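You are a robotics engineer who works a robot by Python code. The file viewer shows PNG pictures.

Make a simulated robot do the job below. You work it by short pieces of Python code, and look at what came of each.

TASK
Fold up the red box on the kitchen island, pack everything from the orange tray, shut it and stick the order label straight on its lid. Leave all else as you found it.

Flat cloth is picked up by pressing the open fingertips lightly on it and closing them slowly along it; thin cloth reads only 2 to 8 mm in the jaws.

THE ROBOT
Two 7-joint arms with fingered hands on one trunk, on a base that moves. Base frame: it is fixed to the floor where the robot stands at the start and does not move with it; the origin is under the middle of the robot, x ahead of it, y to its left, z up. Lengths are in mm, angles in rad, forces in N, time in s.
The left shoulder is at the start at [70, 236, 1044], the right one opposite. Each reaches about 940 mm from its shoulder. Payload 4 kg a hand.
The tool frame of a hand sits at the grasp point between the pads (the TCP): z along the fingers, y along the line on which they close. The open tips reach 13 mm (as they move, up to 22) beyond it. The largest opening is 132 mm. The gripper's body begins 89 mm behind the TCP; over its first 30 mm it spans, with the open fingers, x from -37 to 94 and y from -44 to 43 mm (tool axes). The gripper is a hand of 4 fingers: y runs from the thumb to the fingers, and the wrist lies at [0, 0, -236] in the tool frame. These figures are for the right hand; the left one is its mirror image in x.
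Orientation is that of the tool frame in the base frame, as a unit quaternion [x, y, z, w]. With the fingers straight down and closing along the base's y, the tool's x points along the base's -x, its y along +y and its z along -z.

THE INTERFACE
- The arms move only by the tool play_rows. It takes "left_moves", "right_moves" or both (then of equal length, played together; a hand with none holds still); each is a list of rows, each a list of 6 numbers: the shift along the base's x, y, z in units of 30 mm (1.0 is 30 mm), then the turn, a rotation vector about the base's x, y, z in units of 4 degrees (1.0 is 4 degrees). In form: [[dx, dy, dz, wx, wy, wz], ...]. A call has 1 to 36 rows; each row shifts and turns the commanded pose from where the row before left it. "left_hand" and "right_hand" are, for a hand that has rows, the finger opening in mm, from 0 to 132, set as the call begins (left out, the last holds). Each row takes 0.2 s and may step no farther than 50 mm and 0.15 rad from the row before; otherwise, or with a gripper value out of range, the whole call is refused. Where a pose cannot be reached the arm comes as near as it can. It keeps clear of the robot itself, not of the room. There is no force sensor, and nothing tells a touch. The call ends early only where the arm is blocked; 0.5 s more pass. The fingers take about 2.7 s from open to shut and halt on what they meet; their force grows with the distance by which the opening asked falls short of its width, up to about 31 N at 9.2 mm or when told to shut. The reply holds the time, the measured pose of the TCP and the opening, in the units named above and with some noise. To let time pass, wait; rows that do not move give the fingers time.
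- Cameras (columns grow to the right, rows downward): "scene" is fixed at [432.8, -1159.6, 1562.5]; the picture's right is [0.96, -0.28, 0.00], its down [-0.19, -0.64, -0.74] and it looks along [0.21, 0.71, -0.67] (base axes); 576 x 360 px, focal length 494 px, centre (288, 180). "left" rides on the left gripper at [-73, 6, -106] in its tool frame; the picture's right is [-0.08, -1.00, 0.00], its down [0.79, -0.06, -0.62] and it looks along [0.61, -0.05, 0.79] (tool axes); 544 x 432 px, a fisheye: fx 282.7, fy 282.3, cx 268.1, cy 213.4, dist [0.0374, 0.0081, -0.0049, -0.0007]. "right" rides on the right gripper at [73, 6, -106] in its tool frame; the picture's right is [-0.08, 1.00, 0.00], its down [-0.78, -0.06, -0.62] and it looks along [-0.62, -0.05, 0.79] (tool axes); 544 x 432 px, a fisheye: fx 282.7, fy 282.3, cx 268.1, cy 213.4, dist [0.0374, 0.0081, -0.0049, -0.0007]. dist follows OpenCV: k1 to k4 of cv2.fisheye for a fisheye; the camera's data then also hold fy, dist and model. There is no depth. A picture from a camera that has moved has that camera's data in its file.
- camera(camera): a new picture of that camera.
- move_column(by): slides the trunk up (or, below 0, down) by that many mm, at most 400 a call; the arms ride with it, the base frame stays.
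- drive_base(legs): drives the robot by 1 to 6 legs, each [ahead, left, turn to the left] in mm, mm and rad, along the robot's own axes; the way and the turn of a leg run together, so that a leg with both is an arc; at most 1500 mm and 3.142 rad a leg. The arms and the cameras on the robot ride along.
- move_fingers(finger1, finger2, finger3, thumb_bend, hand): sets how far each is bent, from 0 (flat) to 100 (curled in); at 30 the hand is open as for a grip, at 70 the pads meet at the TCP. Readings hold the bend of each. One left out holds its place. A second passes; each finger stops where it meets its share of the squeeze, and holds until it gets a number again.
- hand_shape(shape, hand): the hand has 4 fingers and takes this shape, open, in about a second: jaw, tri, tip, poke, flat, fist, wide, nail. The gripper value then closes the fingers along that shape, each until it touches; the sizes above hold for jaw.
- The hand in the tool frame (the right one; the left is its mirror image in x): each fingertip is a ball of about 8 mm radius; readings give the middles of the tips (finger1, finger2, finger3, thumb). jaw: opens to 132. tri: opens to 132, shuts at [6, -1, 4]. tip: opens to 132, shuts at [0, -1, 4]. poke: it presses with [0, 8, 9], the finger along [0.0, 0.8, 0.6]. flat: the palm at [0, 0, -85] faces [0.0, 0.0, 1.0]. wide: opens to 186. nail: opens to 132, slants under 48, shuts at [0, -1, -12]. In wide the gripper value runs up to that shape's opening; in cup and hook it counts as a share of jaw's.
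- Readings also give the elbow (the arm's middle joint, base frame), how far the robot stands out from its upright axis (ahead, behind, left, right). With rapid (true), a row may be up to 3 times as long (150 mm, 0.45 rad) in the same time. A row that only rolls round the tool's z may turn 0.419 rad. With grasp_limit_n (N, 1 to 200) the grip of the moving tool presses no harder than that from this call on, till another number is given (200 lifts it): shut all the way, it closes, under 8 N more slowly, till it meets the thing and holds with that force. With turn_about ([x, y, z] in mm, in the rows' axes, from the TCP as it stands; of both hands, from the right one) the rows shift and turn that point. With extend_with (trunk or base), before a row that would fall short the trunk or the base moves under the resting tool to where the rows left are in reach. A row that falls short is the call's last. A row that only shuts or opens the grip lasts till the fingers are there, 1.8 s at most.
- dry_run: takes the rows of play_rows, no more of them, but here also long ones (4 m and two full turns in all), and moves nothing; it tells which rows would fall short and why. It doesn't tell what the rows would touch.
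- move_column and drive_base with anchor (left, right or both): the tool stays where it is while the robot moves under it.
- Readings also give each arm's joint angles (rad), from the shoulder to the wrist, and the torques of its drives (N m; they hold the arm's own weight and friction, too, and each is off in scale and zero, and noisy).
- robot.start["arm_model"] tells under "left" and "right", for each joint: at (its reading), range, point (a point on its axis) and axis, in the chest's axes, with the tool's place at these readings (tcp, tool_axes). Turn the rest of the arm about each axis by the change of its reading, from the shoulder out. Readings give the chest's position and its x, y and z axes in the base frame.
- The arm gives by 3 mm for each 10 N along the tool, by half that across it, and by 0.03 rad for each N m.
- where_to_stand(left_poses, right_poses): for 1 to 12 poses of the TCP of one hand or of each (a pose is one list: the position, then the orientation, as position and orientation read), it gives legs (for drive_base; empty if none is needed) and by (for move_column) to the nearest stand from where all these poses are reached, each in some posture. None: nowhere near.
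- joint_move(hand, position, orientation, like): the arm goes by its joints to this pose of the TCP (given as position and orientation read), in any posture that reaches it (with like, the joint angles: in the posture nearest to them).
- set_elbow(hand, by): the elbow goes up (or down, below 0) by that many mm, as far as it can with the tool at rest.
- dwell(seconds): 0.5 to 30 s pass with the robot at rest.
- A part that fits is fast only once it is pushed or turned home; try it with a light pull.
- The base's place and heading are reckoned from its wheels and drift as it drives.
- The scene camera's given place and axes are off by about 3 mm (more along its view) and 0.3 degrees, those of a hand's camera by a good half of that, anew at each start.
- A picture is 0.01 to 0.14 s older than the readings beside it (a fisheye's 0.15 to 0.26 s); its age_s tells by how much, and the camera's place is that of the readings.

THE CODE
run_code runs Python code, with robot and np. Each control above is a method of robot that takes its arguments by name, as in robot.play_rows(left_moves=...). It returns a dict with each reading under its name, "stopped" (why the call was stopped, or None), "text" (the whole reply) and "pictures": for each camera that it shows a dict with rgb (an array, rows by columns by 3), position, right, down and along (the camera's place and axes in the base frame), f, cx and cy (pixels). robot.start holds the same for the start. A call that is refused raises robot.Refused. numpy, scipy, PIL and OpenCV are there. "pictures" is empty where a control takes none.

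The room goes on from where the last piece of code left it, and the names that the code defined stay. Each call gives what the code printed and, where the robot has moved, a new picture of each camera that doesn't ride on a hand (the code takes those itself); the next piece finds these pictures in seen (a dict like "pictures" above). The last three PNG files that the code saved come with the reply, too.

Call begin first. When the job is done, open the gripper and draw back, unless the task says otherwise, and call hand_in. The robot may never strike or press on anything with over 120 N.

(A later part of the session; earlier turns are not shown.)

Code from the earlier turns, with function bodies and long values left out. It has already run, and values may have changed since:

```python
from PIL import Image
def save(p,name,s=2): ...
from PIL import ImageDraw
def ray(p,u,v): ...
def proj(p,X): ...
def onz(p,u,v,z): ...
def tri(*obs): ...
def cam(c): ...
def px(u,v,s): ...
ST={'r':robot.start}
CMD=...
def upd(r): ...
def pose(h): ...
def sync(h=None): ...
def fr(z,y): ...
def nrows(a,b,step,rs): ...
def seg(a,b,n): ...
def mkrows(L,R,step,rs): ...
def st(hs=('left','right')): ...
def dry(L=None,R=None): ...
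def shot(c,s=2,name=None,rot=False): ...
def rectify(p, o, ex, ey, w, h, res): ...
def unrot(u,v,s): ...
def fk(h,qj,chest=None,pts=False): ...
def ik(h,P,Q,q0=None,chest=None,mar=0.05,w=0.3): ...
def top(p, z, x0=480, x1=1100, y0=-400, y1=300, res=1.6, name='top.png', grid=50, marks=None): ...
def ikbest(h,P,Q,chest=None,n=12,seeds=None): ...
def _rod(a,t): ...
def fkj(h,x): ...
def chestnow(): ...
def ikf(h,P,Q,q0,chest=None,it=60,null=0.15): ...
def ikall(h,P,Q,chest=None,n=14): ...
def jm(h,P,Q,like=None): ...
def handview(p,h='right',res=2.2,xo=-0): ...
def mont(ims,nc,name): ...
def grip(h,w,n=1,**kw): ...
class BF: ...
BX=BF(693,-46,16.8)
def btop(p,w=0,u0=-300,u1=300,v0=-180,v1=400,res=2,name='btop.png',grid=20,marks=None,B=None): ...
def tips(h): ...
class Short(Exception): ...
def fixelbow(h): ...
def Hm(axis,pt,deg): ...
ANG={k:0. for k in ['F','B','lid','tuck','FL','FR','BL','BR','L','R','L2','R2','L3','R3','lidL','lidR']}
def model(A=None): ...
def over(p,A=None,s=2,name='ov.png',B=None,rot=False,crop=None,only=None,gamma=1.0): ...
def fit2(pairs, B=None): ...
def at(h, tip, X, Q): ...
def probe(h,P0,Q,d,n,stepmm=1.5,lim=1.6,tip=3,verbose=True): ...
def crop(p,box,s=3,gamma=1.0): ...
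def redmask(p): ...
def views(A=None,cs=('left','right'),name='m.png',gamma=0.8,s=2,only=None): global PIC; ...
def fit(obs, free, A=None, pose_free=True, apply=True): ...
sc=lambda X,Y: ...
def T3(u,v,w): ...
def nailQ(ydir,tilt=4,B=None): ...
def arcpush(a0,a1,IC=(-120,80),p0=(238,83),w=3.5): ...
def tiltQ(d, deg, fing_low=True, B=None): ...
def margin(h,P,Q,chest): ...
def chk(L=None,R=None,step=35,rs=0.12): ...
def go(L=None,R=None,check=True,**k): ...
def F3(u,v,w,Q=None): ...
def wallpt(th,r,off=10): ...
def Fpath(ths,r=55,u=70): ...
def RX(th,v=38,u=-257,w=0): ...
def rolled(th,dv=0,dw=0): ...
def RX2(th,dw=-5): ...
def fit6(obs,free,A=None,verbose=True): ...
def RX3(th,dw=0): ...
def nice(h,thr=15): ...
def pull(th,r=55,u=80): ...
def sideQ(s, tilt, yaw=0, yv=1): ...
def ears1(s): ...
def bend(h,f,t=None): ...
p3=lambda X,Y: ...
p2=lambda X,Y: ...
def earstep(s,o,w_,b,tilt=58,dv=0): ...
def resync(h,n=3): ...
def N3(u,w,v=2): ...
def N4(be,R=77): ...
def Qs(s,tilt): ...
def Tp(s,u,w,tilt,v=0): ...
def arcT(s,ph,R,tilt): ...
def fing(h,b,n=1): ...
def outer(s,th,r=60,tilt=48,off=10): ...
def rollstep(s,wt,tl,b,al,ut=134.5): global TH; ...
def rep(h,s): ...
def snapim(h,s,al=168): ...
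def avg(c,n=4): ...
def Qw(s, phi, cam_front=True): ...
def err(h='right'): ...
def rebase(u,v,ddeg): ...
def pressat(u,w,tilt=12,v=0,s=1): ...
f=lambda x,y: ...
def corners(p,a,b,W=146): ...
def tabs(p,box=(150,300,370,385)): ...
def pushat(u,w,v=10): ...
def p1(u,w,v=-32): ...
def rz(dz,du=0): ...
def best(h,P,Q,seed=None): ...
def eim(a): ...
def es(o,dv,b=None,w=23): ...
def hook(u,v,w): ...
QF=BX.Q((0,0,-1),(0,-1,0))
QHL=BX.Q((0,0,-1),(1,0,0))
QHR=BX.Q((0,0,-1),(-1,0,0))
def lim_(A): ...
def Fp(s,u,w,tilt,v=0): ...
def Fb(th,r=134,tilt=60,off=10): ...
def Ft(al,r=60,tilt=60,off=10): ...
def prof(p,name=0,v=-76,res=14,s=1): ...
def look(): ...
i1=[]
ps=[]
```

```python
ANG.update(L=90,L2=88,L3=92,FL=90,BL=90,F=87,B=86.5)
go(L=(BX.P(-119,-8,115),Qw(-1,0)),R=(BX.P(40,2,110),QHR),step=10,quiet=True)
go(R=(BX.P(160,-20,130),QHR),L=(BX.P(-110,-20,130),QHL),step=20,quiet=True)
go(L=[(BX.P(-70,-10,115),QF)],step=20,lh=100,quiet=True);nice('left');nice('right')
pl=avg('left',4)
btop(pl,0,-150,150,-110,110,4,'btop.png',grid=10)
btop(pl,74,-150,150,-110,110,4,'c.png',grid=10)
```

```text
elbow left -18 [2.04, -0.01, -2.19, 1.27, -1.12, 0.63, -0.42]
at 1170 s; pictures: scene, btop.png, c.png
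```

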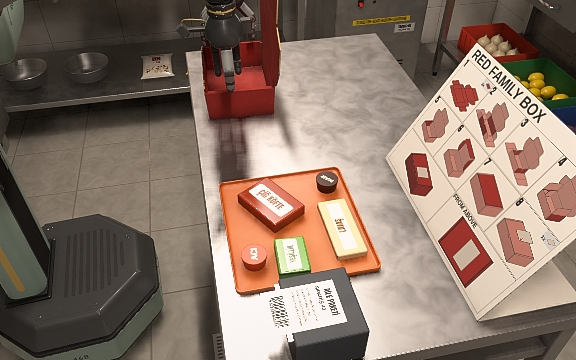

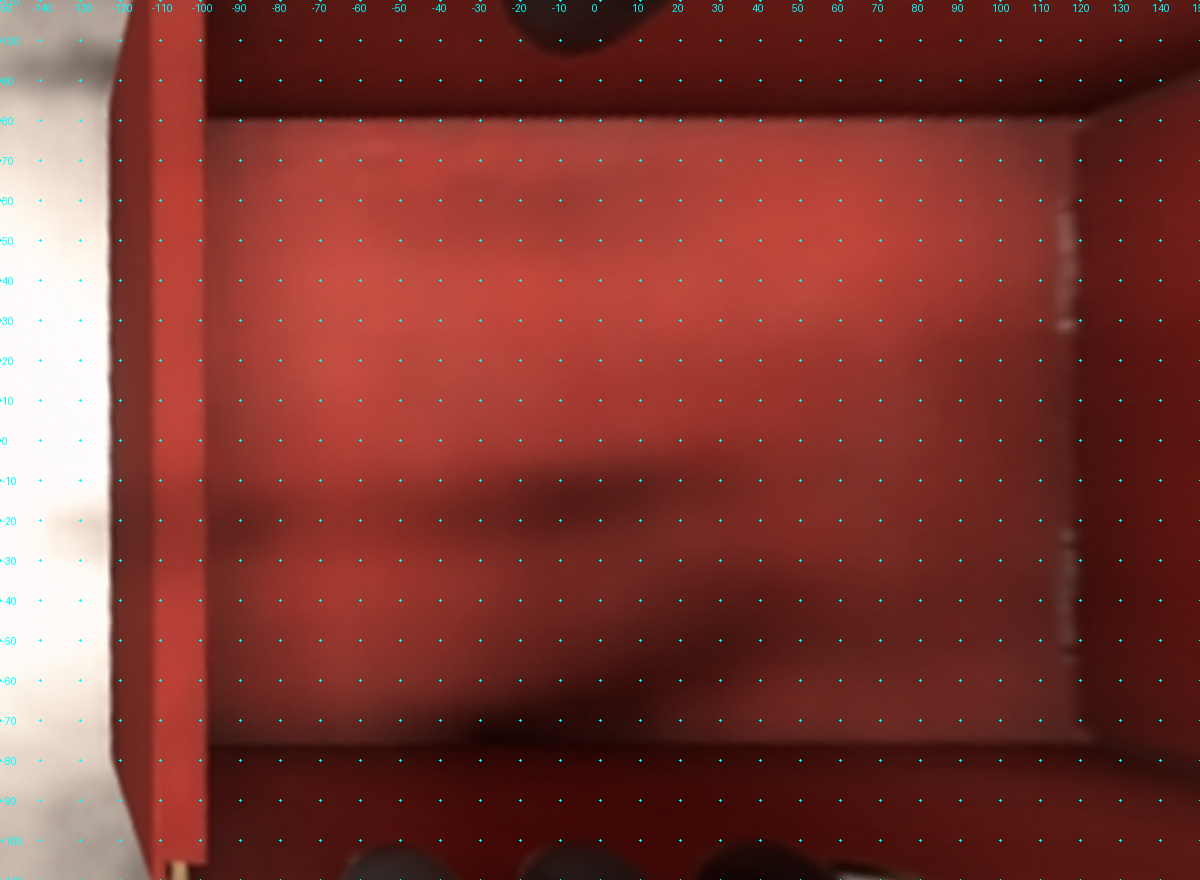

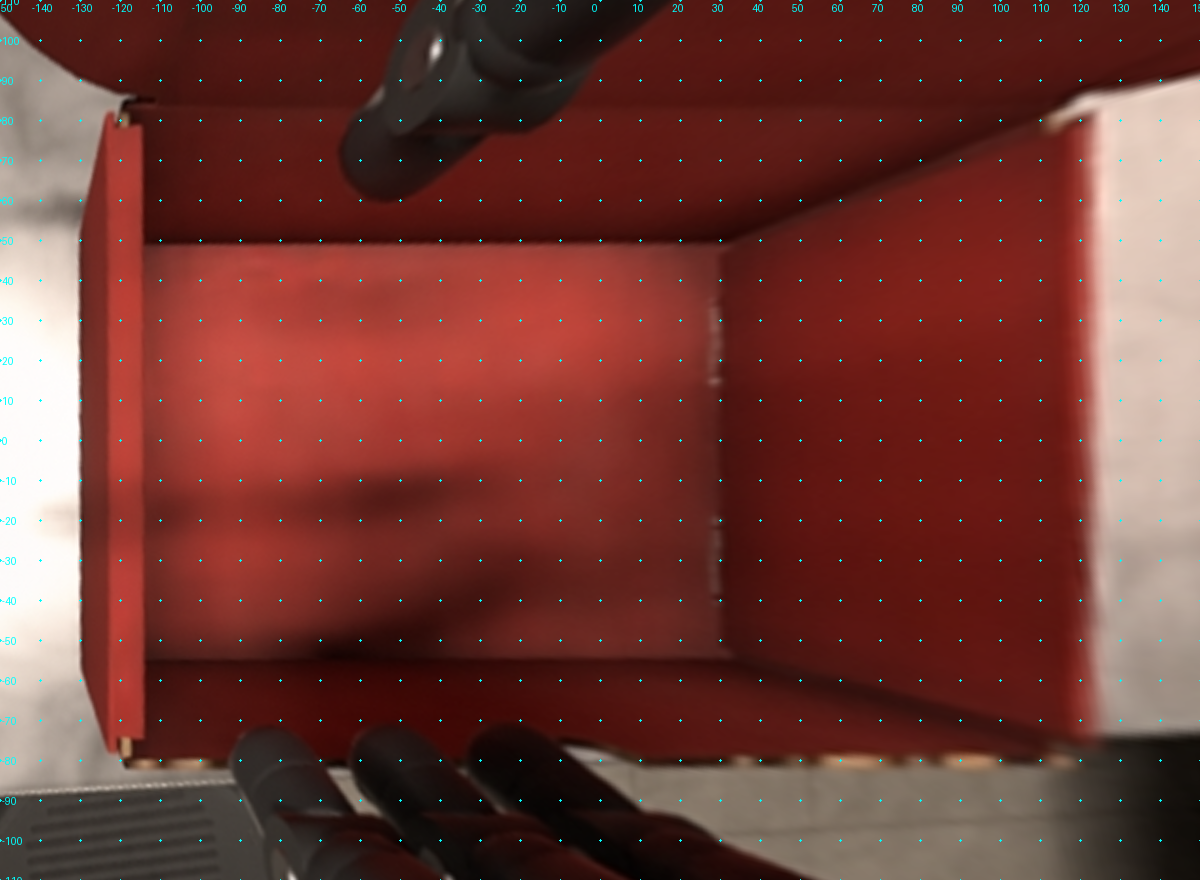

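```python
rebase(1.2,2.4,0.1);QF=BX.Q((0,0,-1),(0,-1,0));QHL=BX.Q((0,0,-1),(1,0,0));QHR=BX.Q((0,0,-1),(-1,0,0))
go(L=[(BX.P(-150,-20,125),QF),(BX.P(-150,-10,120),Qs(-1,12))],R=[(BX.P(150,-10,120),Qs(1,6)),(BX.P(150,-10,120),Qs(1,12))],step=20,lh=50,rh=50,quiet=True)
grip('left',50,3);grip('right',50,3)
FT={h:np.array(ST['r'][h+'_fingertips'][:3]).mean(0)*[0,1,1] for h in('left','right')};print(FT)
def both(u,w):
    a={k:(at(h,FT[h],BX.P(s*u,-5,w),Qs(s,12)),Qs(s,12)) for k,h,s in(('L','left',-1),('R','right',1))}
    go(**a,step=4,quiet=True);print(w);rep('left',-1);rep('right',1)
both(118.5,92)
pa=[cam('left'),cam('right')]
for w in (84,79,74): both(118.5,w)
pb=[cam('left'),cam('right')]
both(118.5,100)
mont([Image.fromarray(p['rgb']) for p in pa+pb],2,'m.png')
```

```text
BX [621.1 -25.  862. ] -6.9
{'left': array([ 0. , 32.8,  5.4]), 'right': array([-0. , 33. ,  5.6])}
92
50.0 [55.0, 55.0, 55.0, 55.0] u,w [[120.2, 90.1], [120.5, 89.7], [120.4, 90.0], [186.9, 77.1]] err [-1.8  2.  -2.4]
48.7 [54.0, 55.0, 55.0, 55.0] u,w [[118.0, 92.4], [117.8, 93.9], [117.9, 95.1], [184.4, 81.0]] err [-0.6 -1.5  1.8]
84
50.0 [55.0, 55.0, 55.0, 55.0] u,w [[120.1, 83.3], [120.5, 83.0], [120.4, 83.3], [187.0, 70.4]] err [-1.8  2.1 -1.1]
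48.7 [54.0, 55.0, 55.0, 55.0] u,w [[118.5, 83.7], [118.3, 85.2], [118.4, 86.4], [185.0, 72.3]] err [-0.1 -2.   1.1]
79
50.9 [55.0, 55.0, 55.0, 55.0] u,w [[120.6, 83.3], [121.6, 82.9], [121.4, 83.3], [187.9, 69.7]] err [-2.9  2.2  3.5]
49.2 [55.0, 55.0, 55.0, 55.0] u,w [[119.7, 80.8], [118.6, 82.6], [118.9, 82.8], [185.4, 68.2]] err [ 0.4 -2.7  2.2]
74
50.5 [54.0, 54.0, 54.0, 55.0] u,w [[121.0, 83.4], [120.3, 83.8], [121.1, 83.7], [188.2, 69.1]] err [-3.3  2.2  8.3]
49.6 [55.0, 55.0, 55.0, 55.0] u,w [[117.1, 80.0], [117.5, 80.5], [117.8, 80.7], [184.2, 65.7]] err [-0.8 -1.4  4.9]
100
49.6 [55.0, 55.0, 55.0, 55.0] u,w [[122.2, 99.1], [120.7, 99.0], [121.1, 99.3], [188.1, 86.1]] err [-3.   0.5 -1.3]
48.7 [55.0, 55.0, 55.0, 55.0] u,w [[116.2, 101.0], [116.1, 102.9], [116.5, 103.2], [183.0, 89.0]] err [-2.1 -1.2  1.8]
at 1182 s; pictures: scene, m.png
```

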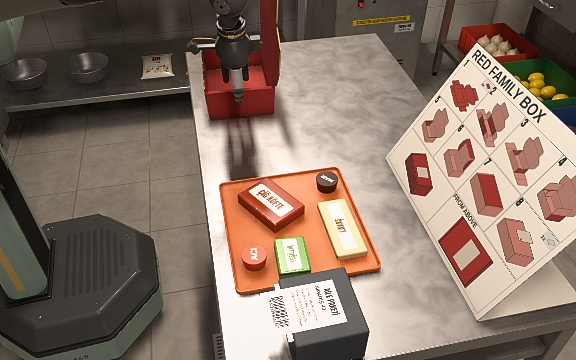

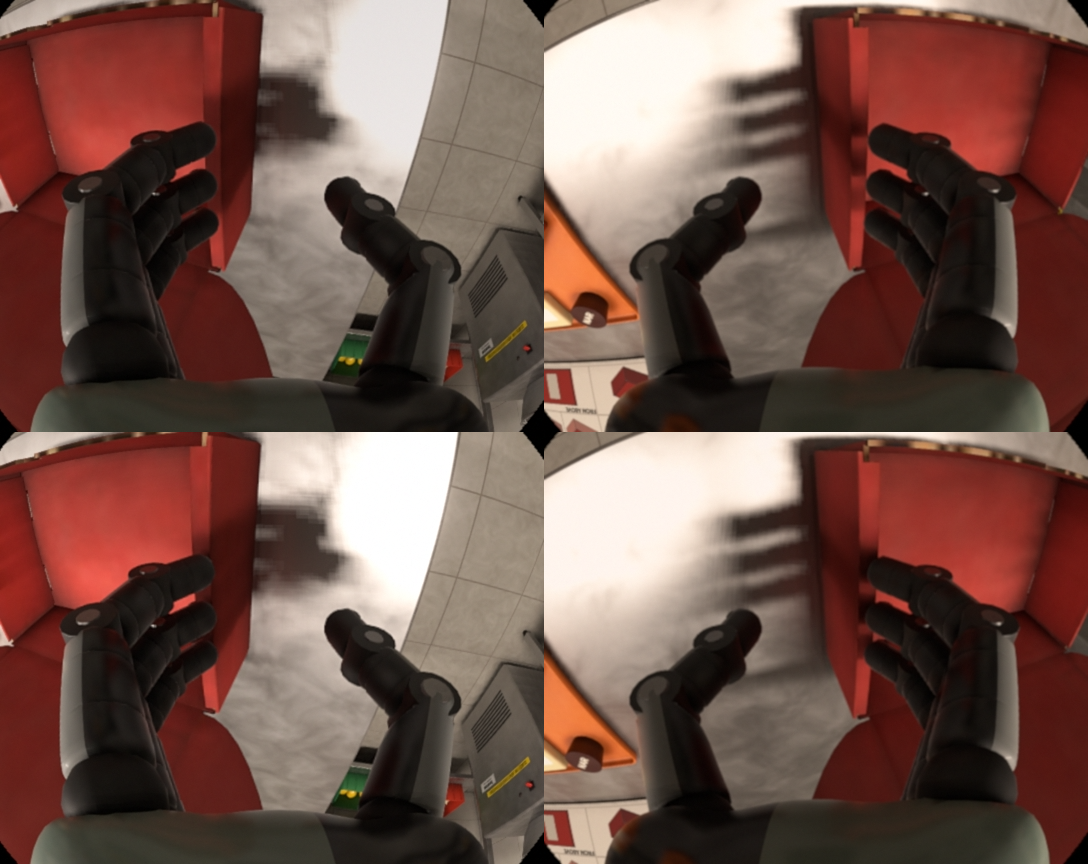

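```python
print(ST['r']['stands out'],ST['r']['robot x, y, heading'])
D0=fr([0,0,-1],[0,1,0]);D0L=fr([0,0,-1],[0,-1,0])
go(L=[(BX.P(-170,-20,170),QHL),(np.array([480,330,1050.]),D0L)],R=[(BX.P(170,-20,170),QHR),(np.array([480,-260,1050.]),D0)],step=25,lh=60,rh=132,quiet=True)
nice('left');nice('right')
r=upd(robot.drive_base(legs=[[70,-160,0]]));print(r['stopped'],r['robot x, y, heading'],r['stands out']);sync();st()
CMD['left'][1]=D0L;CMD['right'][1]=D0
go(R=(CMD['right'][0],pose('right')[1]),quiet=True)
pr=shot('right')
```

```text
[677.0, 288.0, 416.0, 531.0] [20.7, 37.0, 0.002]
None [92.1, -123.4, 0.009] [516.0, 288.0, 568.0, 577.0]
left pos [ 551.2  170.4 1048.2] err [0. 0. 0.] rerr [0. 0. 0.] z [-0.0, -0.01, -1.0] y [0.01, -1.0, 0.01] w 58.6 jaw q [2.42, 0.88, -2.22, 2.05, -1.37, 0.48, 1.04]
right pos [ 550.2 -421.2 1050.8] err [0. 0. 0.] rerr [0. 0. 0.] z [0.02, 0.0, -1.0] y [-0.01, 1.0, 0.0] w 131.4 jaw q [2.46, 0.91, -2.25, 2.08, -1.37, 0.46, 1.04]
at 1188 s; pictures: scene, right.png
```

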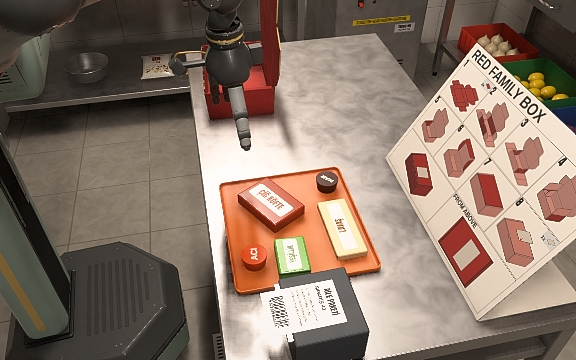

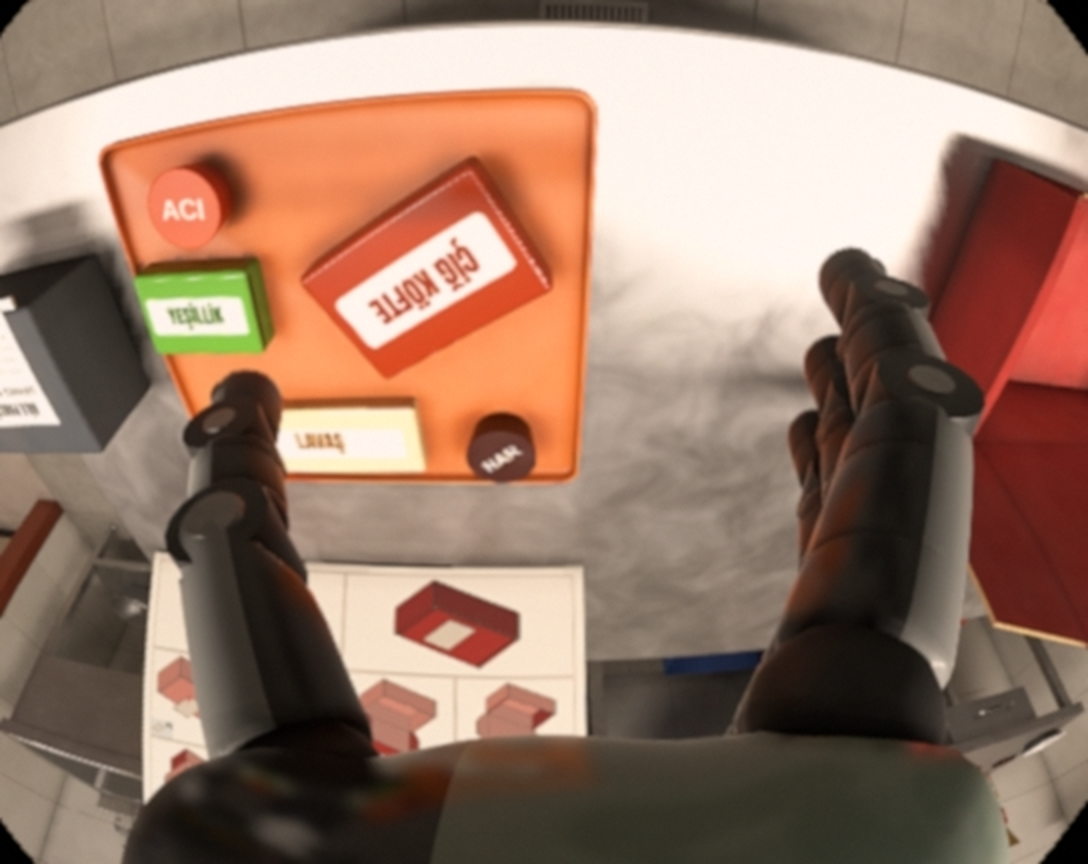

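```python
T0=BF(612,-35,-4.5,862);DT=T0.Q((0,0,-1),(-1,0,0))
PT=[]
for P in ([590,-540,1000],[700,-530,990]):
    go(R=(np.array(P,float),DT),step=25,quiet=True);upd(robot.dwell(seconds=0.5));PT.append(avg('right',4))
for i,p in enumerate(PT):
    Image.fromarray(p['rgb']).resize((1088,864),Image.LANCZOS).save('t%d.png'%i)
psn=avg('scene',6);crop(psn,(205,155,395,305),7).save('t2.png')
```

```text
at 1194 s; pictures: scene, t0.png, t1.png, t2.png
```

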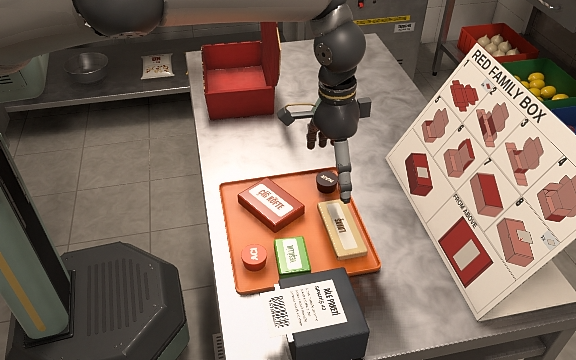

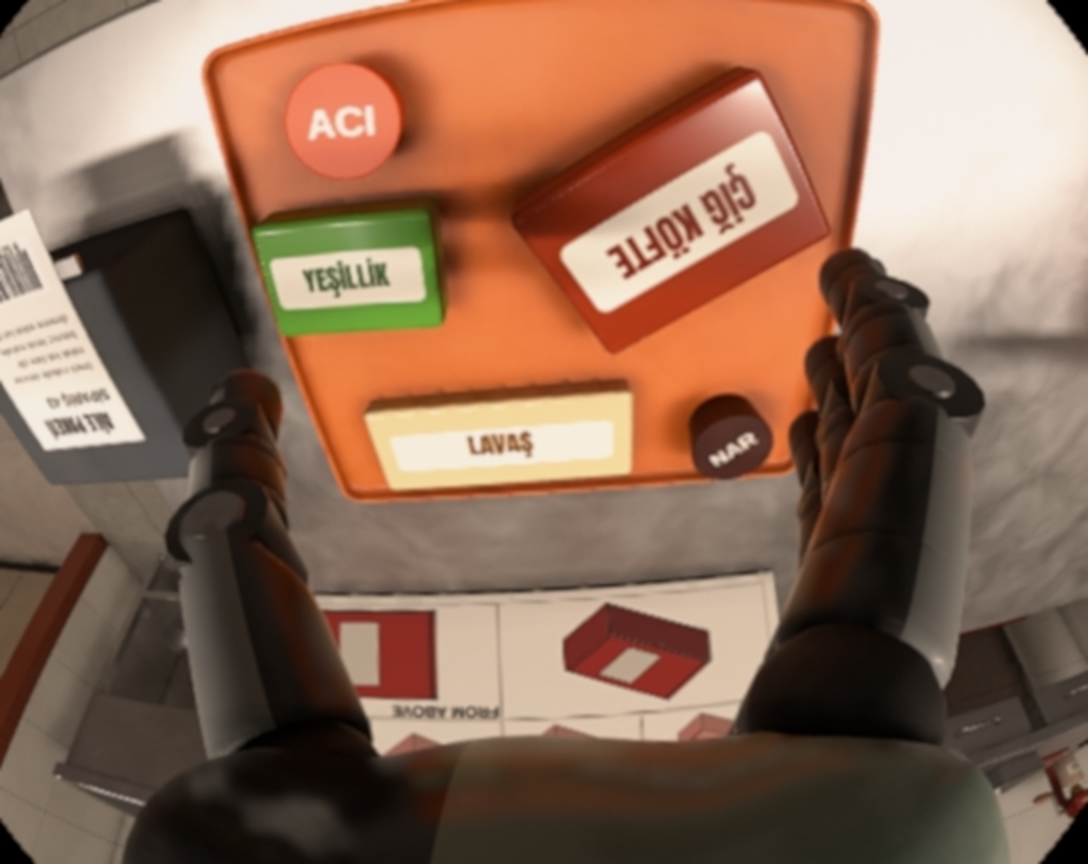

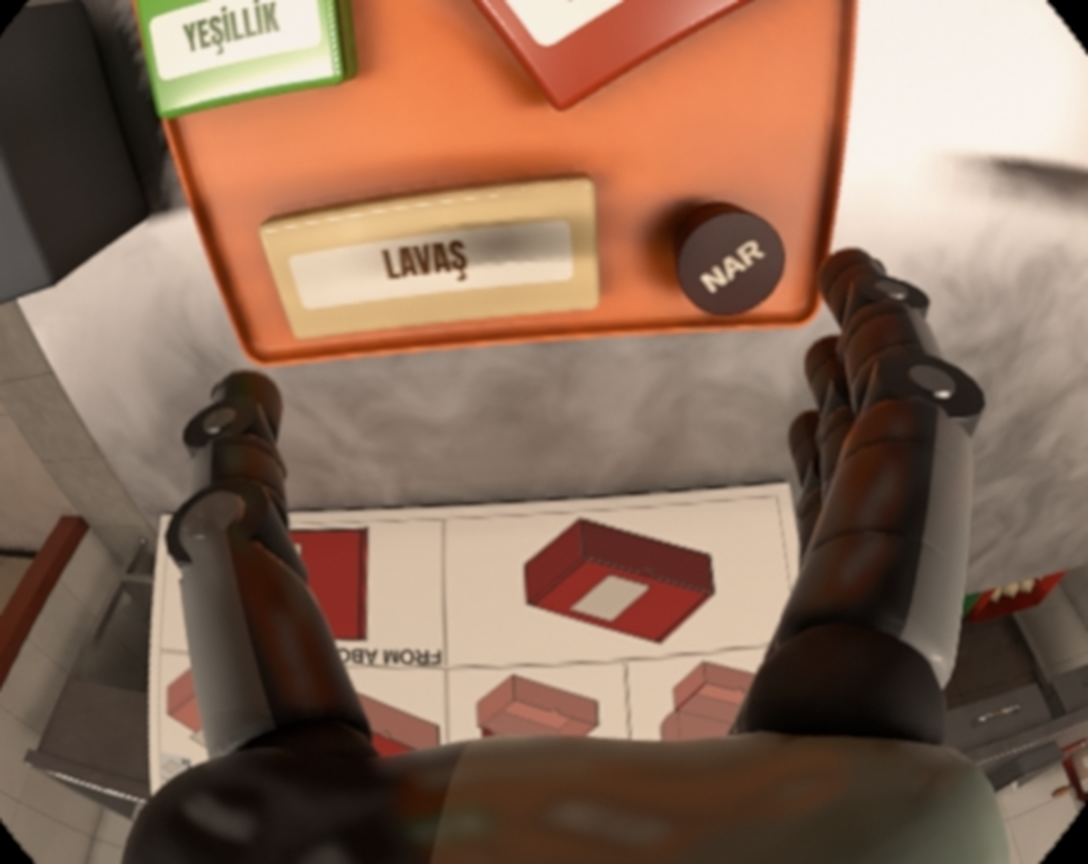

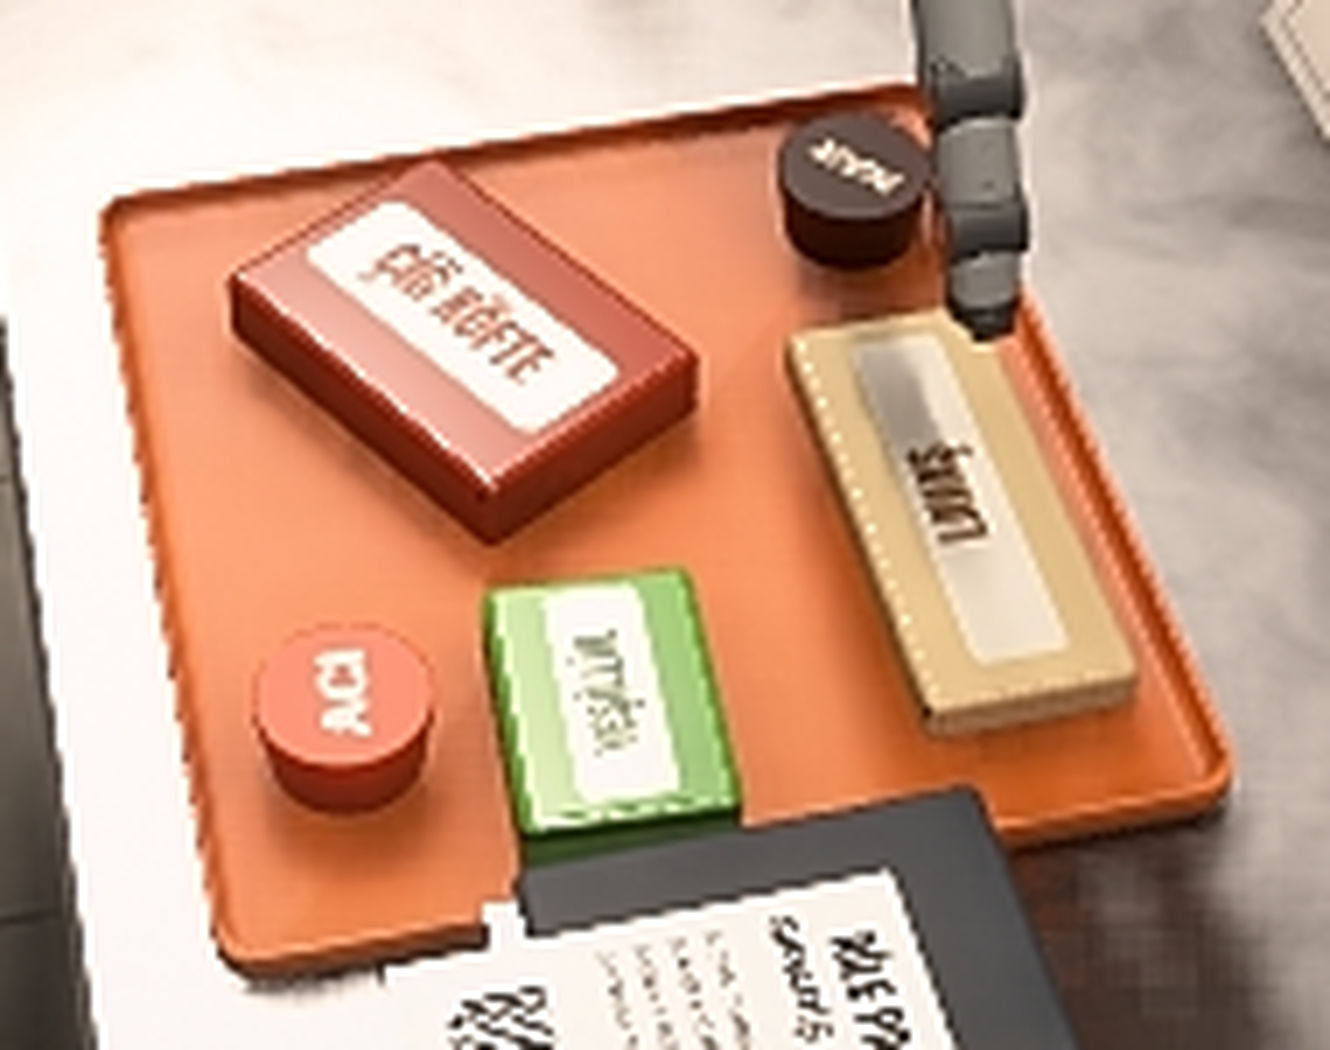

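```python
def tri2(obs,s=2):
    A=np.zeros((3,3));b=np.zeros(3);R=[]
    for p,(x,y) in obs:
        o,d=ray(p,(x+.5)/s-.5,(y+.5)/s-.5);d=np.ravel(d);d=d/np.linalg.norm(d);M=np.eye(3)-np.outer(d,d);A+=M;b+=M@np.ravel(o);R.append((M,np.ravel(o)))
    X=np.linalg.solve(A,b);return np.round(X,1),round(max(np.linalg.norm(M@(X-o)) for M,o in R),1)
a,b=PT
for n,obs in {'redC':[(a,(614,351)),(b,(561,108)),(pr,(388,376))],'redA':[(a,(757,77)),(pr,(472,165))],'redB':[(a,(828,234)),(pr,(551,287))],'redD':[(a,(517,228)),(pr,(303,286))],
 'gr1':[(a,(286,336)),(b,(160,117)),(pr,(157,352))],'gr2':[(a,(443,322)),(b,(346,80)),(pr,(266,351))],
 'y1':[(a,(366,412)),(b,(262,226))],'y2':[(a,(632,390)),(b,(594,180)),(pr,(417,405))],'y3':[(a,(632,473)),(b,(598,306)),(pr,(426,471))],'y4':[(a,(390,490)),(b,(297,338))],
 'nar':[(a,(733,445)),(b,(731,264)),(pr,(502,455))],'aci':[(a,(343,121)),(pr,(185,208))]}.items(): print(n,tri2(obs))
```

```text
redC (array([ 651.6, -513.5,  885. ]), np.float64(1.3))
redA (array([ 535.3, -448.4,  884.1]), np.float64(0.4))
redB (array([ 602.8, -414.4,  884.5]), np.float64(0.1))
redD (array([ 586.7, -546.8,  888.2]), np.float64(0.9))
gr1 (array([ 616.1, -660.8,  890. ]), np.float64(1.7))
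gr2 (array([ 626.5, -586.8,  883.9]), np.float64(2.2))
y1 (array([ 674.2, -643.2,  875.7]), np.float64(0.5))
y2 (array([ 683.7, -504.3,  872.4]), np.float64(1.6))
y3 (array([ 737.8, -507.9,  877.1]), np.float64(1.8))
y4 (array([ 728.5, -646.2,  879.1]), np.float64(0.1))
nar (array([ 721.2, -452. ,  882.7]), np.float64(0.9))
aci (array([ 531.6, -603.8,  887. ]), np.float64(1.3))
at 1194 s; pictures: none, as the robot has not moved
```

```python
btop(a,24.5,340,680,-140,170,3.5,'t0.png',grid=20,B=T0)
btop(b,14.5,340,680,-20,200,3.5,'t1.png',grid=20,B=T0)
```

```text
at 1194 s; pictures: t0.png, t1.png
```

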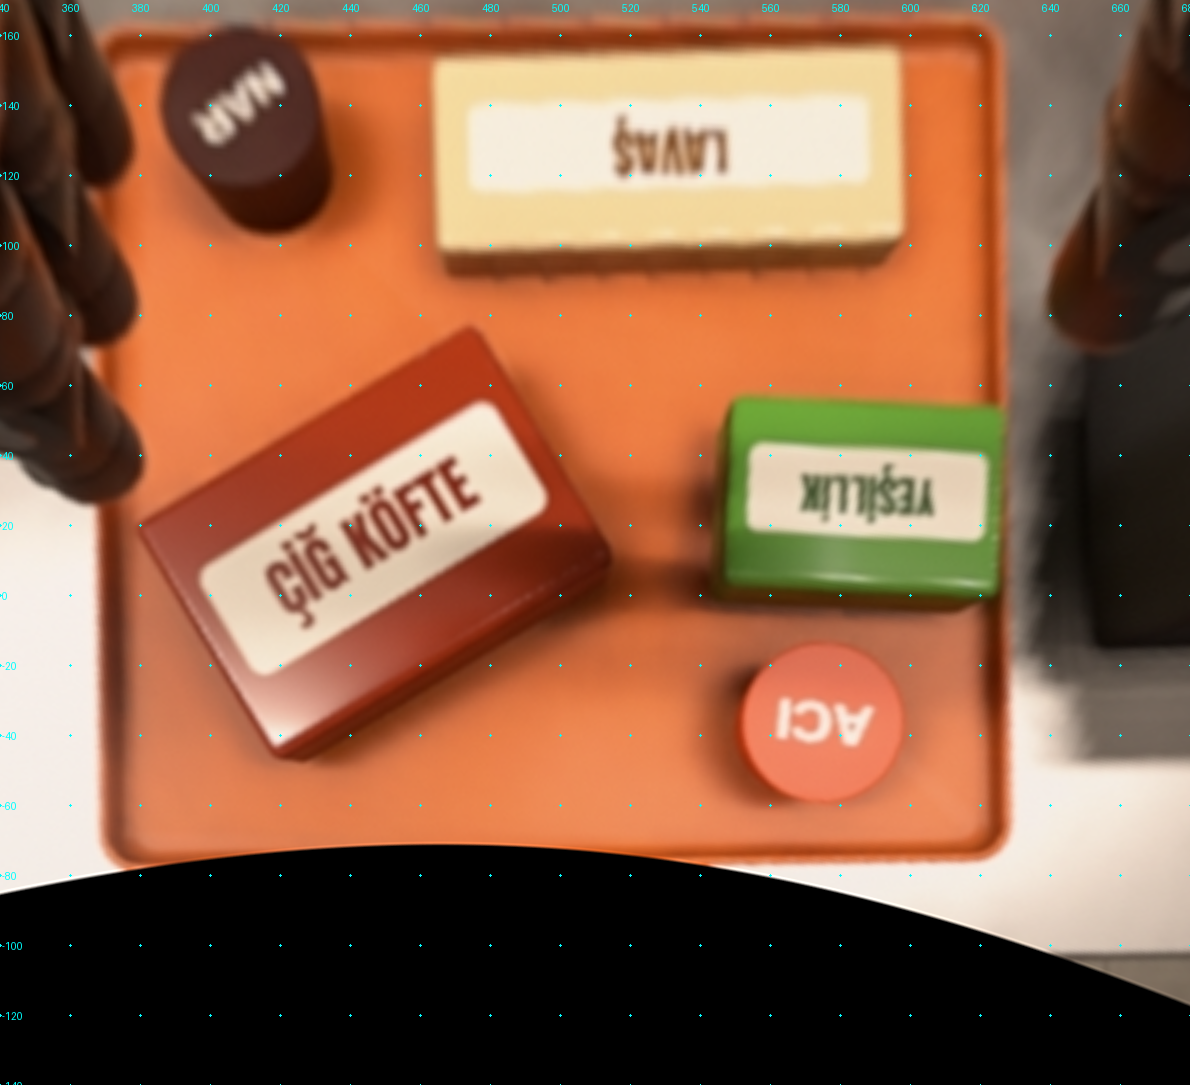

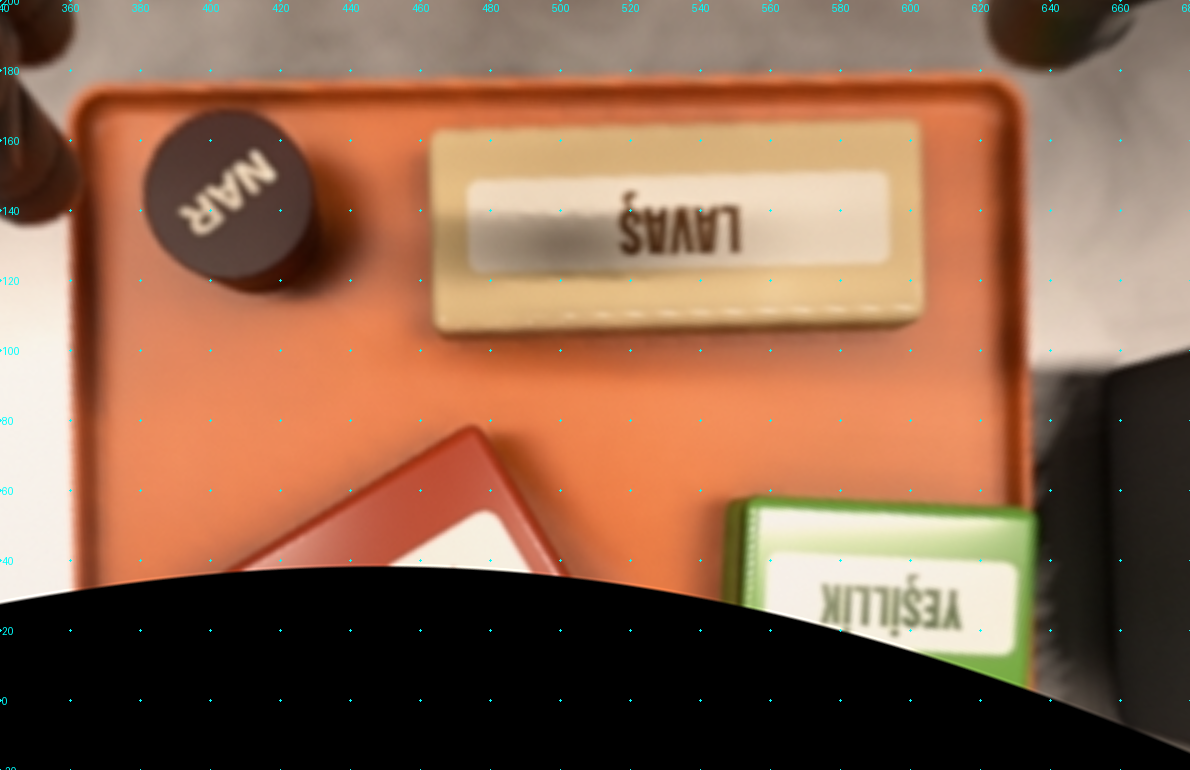

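```python
IT={'red':(447,15.5,31),'green':(587,28,-2.5),'yellow':(533.5,136,1.2),'aci':(575,-36,0),'nar':(408.5,140.5,0)}
go(L=(np.array([480,330,1050.]),D0L),step=30,quiet=True)
go(R=[(np.array([580,-300,1020.]),DT),(BX.P(0,-5,125),QHR)],step=30,quiet=True);nice('right')
p=avg('right',4)
btop(p,73,-150,150,-110,110,4,'c.png',grid=10)
btop(p,0,-150,150,-110,110,4,'btop.png',grid=10)
```

```text
DRY: ['left hand would fall short: row 4, 5 (row 4: joint 3, 5 at its end (1 is at the shoulder); short by 25.0 mm and 0.0 rad; another posture of the arm reaches the last pose; with extend_with the robot looks for a place from which the rows are in reach)']
Traceback (most recent call last):
  File "code176", line 2, in <module>
    go(L=(np.array([480,330,1050.]),D0L),step=30,quiet=True)
    ~~^^^^^^^^^^^^^^^^^^^^^^^^^^^^^^^^^^^^^^^^^^^^^^^^^^^^^^
  File "code41", line 13, in go
    if check and not chk(L,R): raise Short('dry')
                               ^^^^^^^^^^^^^^^^^^
Short: dry
at 1194 s; pictures: scene
```

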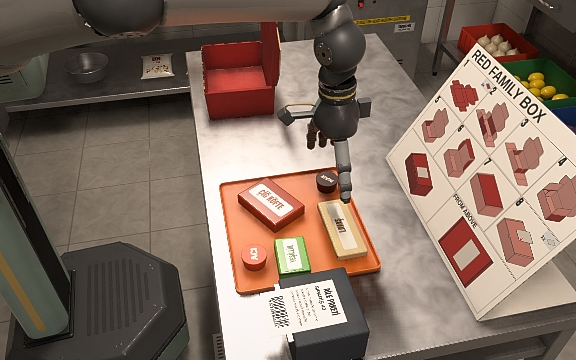

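```python
go(L=(np.array([580,270,1030.]),D0L),step=30,quiet=True);nice('left')
go(R=[(np.array([580,-300,1020.]),DT),(BX.P(0,-5,125),QHR)],step=30,quiet=True);nice('right')
p=avg('right',4)
btop(p,73,-150,150,-110,110,4,'c.png',grid=10)
btop(p,0,-150,150,-110,110,4,'btop.png',grid=10)
```

```text
elbow right 20 [2.08, -0.16, -2.05, 1.38, -1.1, 0.58, 1.67]
at 1200 s; pictures: scene, c.png, btop.png
```

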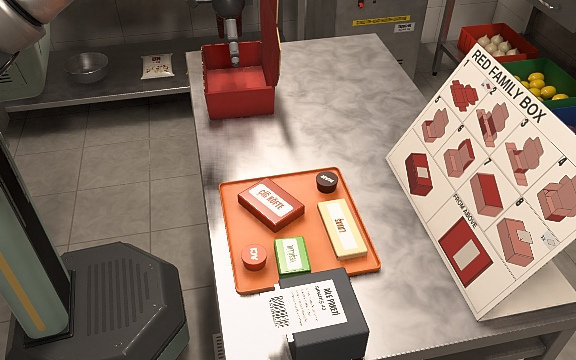

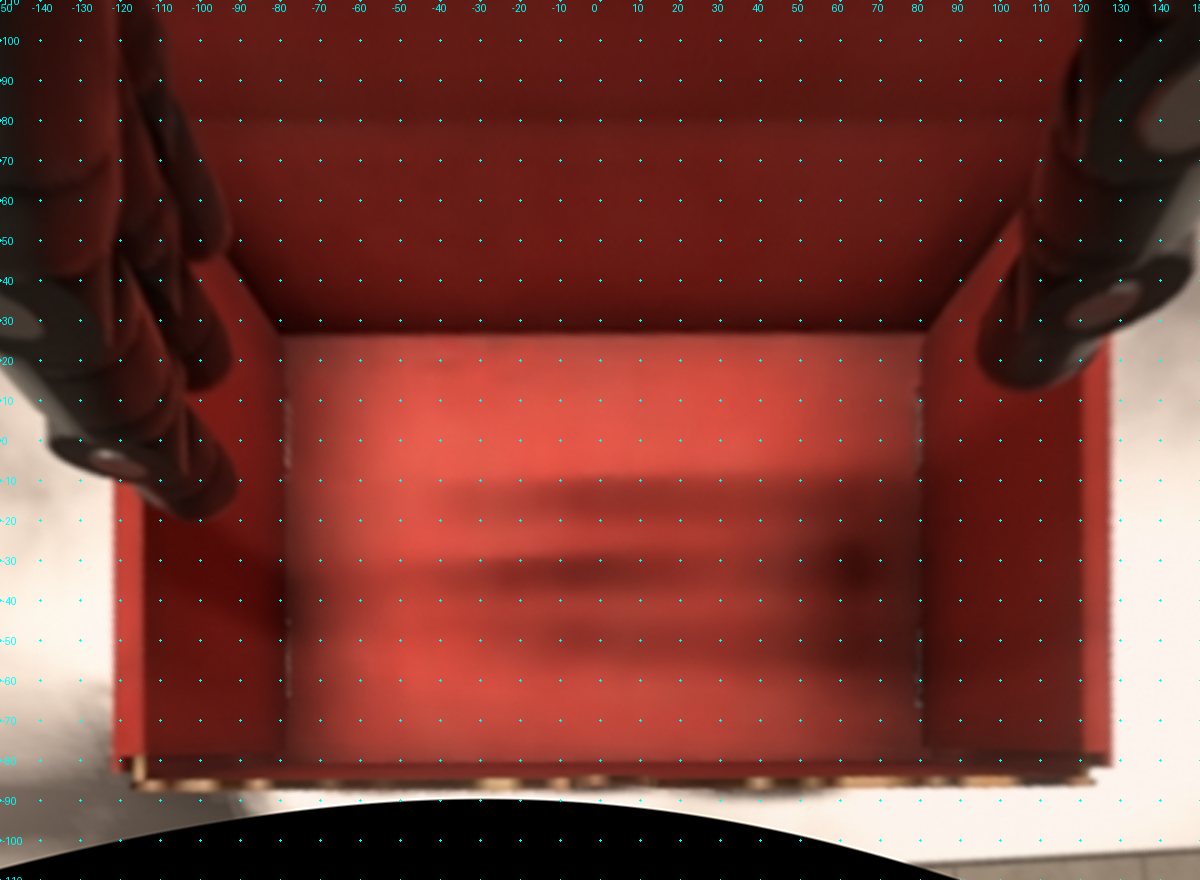

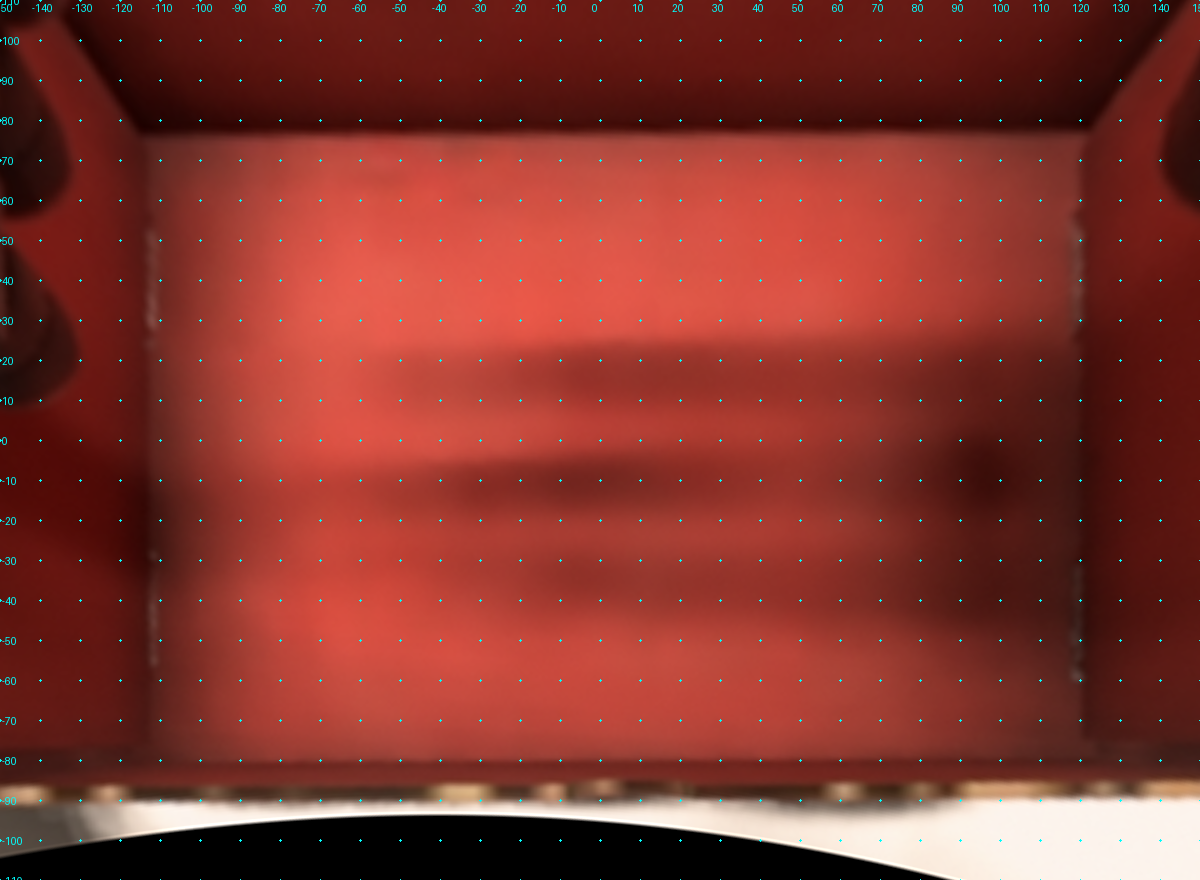

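```python
rebase(3.3,-1.6,0.2);QF=BX.Q((0,0,-1),(0,-1,0));QHL=BX.Q((0,0,-1),(1,0,0));QHR=BX.Q((0,0,-1),(-1,0,0))
def TQ(deg,B=None):
    # straight down, y turned by deg (ccw from above) from -u
    B=B or T0;a=np.radians(deg);return B.Q((0,0,-1),(-np.cos(a),-np.sin(a),0))
go(R=[(np.array([580,-300,1020.]),DT),(T0.P(575,-30,130),DT)],step=30,rh=62,quiet=True)
go(R=[(T0.P(574,-36,62),DT)],step=15);nice('right')
p=avg('right',3);btop(p,25,490,660,-110,80,5,'btop.png',grid=10,B=T0);print(T0.inv(tips('right')))
```

```text
BX [619.1 -28.1 862. ] -6.7
DRY: ['right hand would fall short: row 17 (row 17: joint 3, 5 at its end (1 is at the shoulder); short by 8.0 mm and 0.0 rad; another posture of the arm reaches the last pose; with extend_with the robot looks for a place from which the rows are in reach)']
Traceback (most recent call last):
  File "code178", line 5, in <module>
    go(R=[(np.array([580,-300,1020.]),DT),(T0.P(575,-30,130),DT)],step=30,rh=62,quiet=True)
    ~~^^^^^^^^^^^^^^^^^^^^^^^^^^^^^^^^^^^^^^^^^^^^^^^^^^^^^^^^^^^^^^^^^^^^^^^^^^^^^^^^^^^^^
  File "code41", line 13, in go
    if check and not chk(L,R): raise Short('dry')
                               ^^^^^^^^^^^^^^^^^^
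Short: dry
at 1200 s; pictures: scene
```

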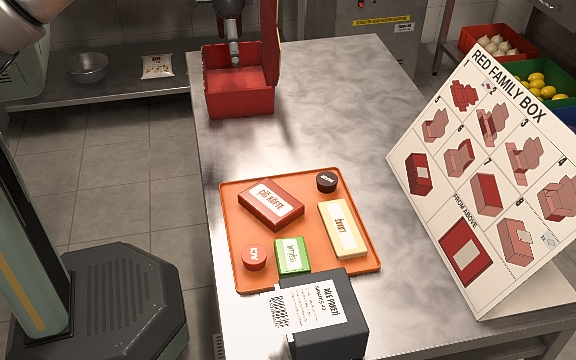

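```python
QFR=BX.Q((0,0,-1),(0,-1,0))
poses={'aciH':(T0.P(575,-30,120),DT),'aci':(T0.P(575,-36,19),DT),'nar':(T0.P(408,140,19),DT),'red':(T0.P(447,15,19),TQ(121)),'yel':(T0.P(533,136,15),DT),'gr':(T0.P(587,28,20),TQ(90)),'mid':(T0.P(300,0,130),DT),'bx':(BX.P(40,0,19),QHR),'bxl':(BX.P(-71,0,130),QFR),'bxl2':(BX.P(-44,0,19),QFR)}
for d in ((0,0,0),(0,0,60),(0,0,120),(-40,0,60),(0,-60,60),(-40,-60,60),(-40,-60,0)):
    o=[]
    for k,(P,Q) in poses.items():
        b=best('right',P-np.array(d),Q);o.append((k,float(round(b[0],2))) if b else (k,None))
    print(d,o)
```

```text
(0, 0, 0) [('aciH', None), ('aci', 0.08), ('nar', 0.28), ('red', 0.22), ('yel', 0.24), ('gr', 0.15), ('mid', 0.27), ('bx', 0.36), ('bxl', 0.01), ('bxl2', 0.1)]
(0, 0, 60) [('aciH', 0.01), ('aci', 0.2), ('nar', 0.32), ('red', 0.29), ('yel', 0.3), ('gr', 0.25), ('mid', 0.3), ('bx', 0.35), ('bxl', 0.01), ('bxl2', 0.09)]
(0, 0, 120) [('aciH', 0.12), ('aci', 0.33), ('nar', 0.37), ('red', 0.36), ('yel', 0.37), ('gr', 0.35), ('mid', 0.32), ('bx', 0.34), ('bxl', 0.0), ('bxl2', 0.06)]
(-40, 0, 60) [('aciH', 0.08), ('aci', 0.24), ('nar', 0.31), ('red', 0.3), ('yel', 0.3), ('gr', 0.27), ('mid', 0.3), ('bx', 0.3), ('bxl', None), ('bxl2', None)]
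(0, -60, 60) [('aciH', 0.06), ('aci', 0.22), ('nar', 0.34), ('red', 0.31), ('yel', 0.31), ('gr', 0.26), ('mid', 0.35), ('bx', 0.18), ('bxl', None), ('bxl2', None)]
(-40, -60, 60) [('aciH', 0.11), ('aci', 0.25), ('nar', 0.32), ('red', 0.32), ('yel', 0.31), ('gr', 0.28), ('mid', 0.34), ('bx', 0.11), ('bxl', None), ('bxl2', None)]
(-40, -60, 0) [('aciH', 0.04), ('aci', 0.16), ('nar', 0.29), ('red', 0.28), ('yel', 0.25), ('gr', 0.21), ('mid', 0.33), ('bx', 0.13), ('bxl', None), ('bxl2', None)]
at 1200 s; pictures: none, as the robot has not moved
```

```python
for d in ((0,40,120),(0,80,120),(30,60,120),(30,100,140),(0,120,160)):
    o=[]
    for k,(P,Q) in poses.items():
        b=best('right',P-np.array(d),Q);o.append((k,float(round(b[0],2))) if b else (k,None))
    print(d,o)
print(ST['r']['trunk travel left (down, up)'])
```

```text
(0, 40, 120) [('aciH', 0.11), ('aci', 0.34), ('nar', 0.37), ('red', 0.35), ('yel', 0.37), ('gr', 0.35), ('mid', 0.3), ('bx', 0.38), ('bxl', 0.14), ('bxl2', 0.2)]
(0, 80, 120) [('aciH', 0.11), ('aci', 0.34), ('nar', 0.37), ('red', 0.35), ('yel', 0.38), ('gr', 0.35), ('mid', 0.27), ('bx', 0.39), ('bxl', 0.26), ('bxl2', 0.32)]
(30, 60, 120) [('aciH', 0.06), ('aci', 0.34), ('nar', 0.37), ('red', 0.34), ('yel', 0.37), ('gr', 0.35), ('mid', 0.27), ('bx', 0.4), ('bxl', 0.23), ('bxl2', 0.29)]
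(30, 100, 140) [('aciH', 0.12), ('aci', 0.39), ('nar', 0.39), ('red', 0.38), ('yel', 0.41), ('gr', 0.39), ('mid', 0.26), ('bx', 0.4), ('bxl', 0.34), ('bxl2', 0.38)]
(0, 120, 160) [('aciH', 0.2), ('aci', 0.43), ('nar', 0.42), ('red', 0.42), ('yel', None), ('gr', 0.43), ('mid', 0.28), ('bx', 0.4), ('bxl', 0.36), ('bxl2', 0.38)]
[-700.0, 240.0]
at 1200 s; pictures: none, as the robot has not moved
```

```python
go(R=[(BX.P(230,-50,110),QHR)],step=30,rh=62,quiet=True)
r=upd(robot.move_column(by=140));r=upd(robot.drive_base(legs=[[20,85,0]]));print(r['stopped'],r['robot x, y, heading']);sync()
go(L=(np.array([580,330,1080.]),D0L),R=(BX.P(200,-40,150),QHR),step=30,quiet=True);nice('left');nice('right')
go(R=[(BX.P(0,-8,125),QHR)],step=30,rh=132,quiet=True);nice('right');grip('right',132,4)
p=avg('right',4)
btop(p,73,-150,150,-110,110,3,'c.png',grid=10)
go(R=[(T0.P(300,0,130),DT)],step=30,rh=62,quiet=True);nice('right')
go(R=[(T0.P(540,-20,100),DT),(T0.P(574,-36,62),DT)],step=25);nice('right')
p=avg('right',3);btop(p,25,490,660,-110,80,5,'btop.png',grid=10,B=T0);print(T0.inv(tips('right')))
```

```text
None [108.7, -33.5, 0.01]
elbow left -21 [2.18, 1.04, -2.26, 1.97, -1.32, 0.21, 0.85]
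right pos [ 530.3 -609.4  924.2] err [-0.8 -5.   0.2] rerr [0.2 0.1 0. ] z [-0.0, 0.0, -1.0] y [0.08, 1.0, 0.0] w 62.0 jaw q [1.78, 1.4, -2.22, 1.56, -1.13, 0.04, 0.24]
[[539.8 -59.1  57. ]
 [539.6 -36.6  58.2]
 [540.  -13.4  57.7]
 [618.7 -36.4  59.5]]
at 1218 s; pictures: scene, c.png, btop.png
```

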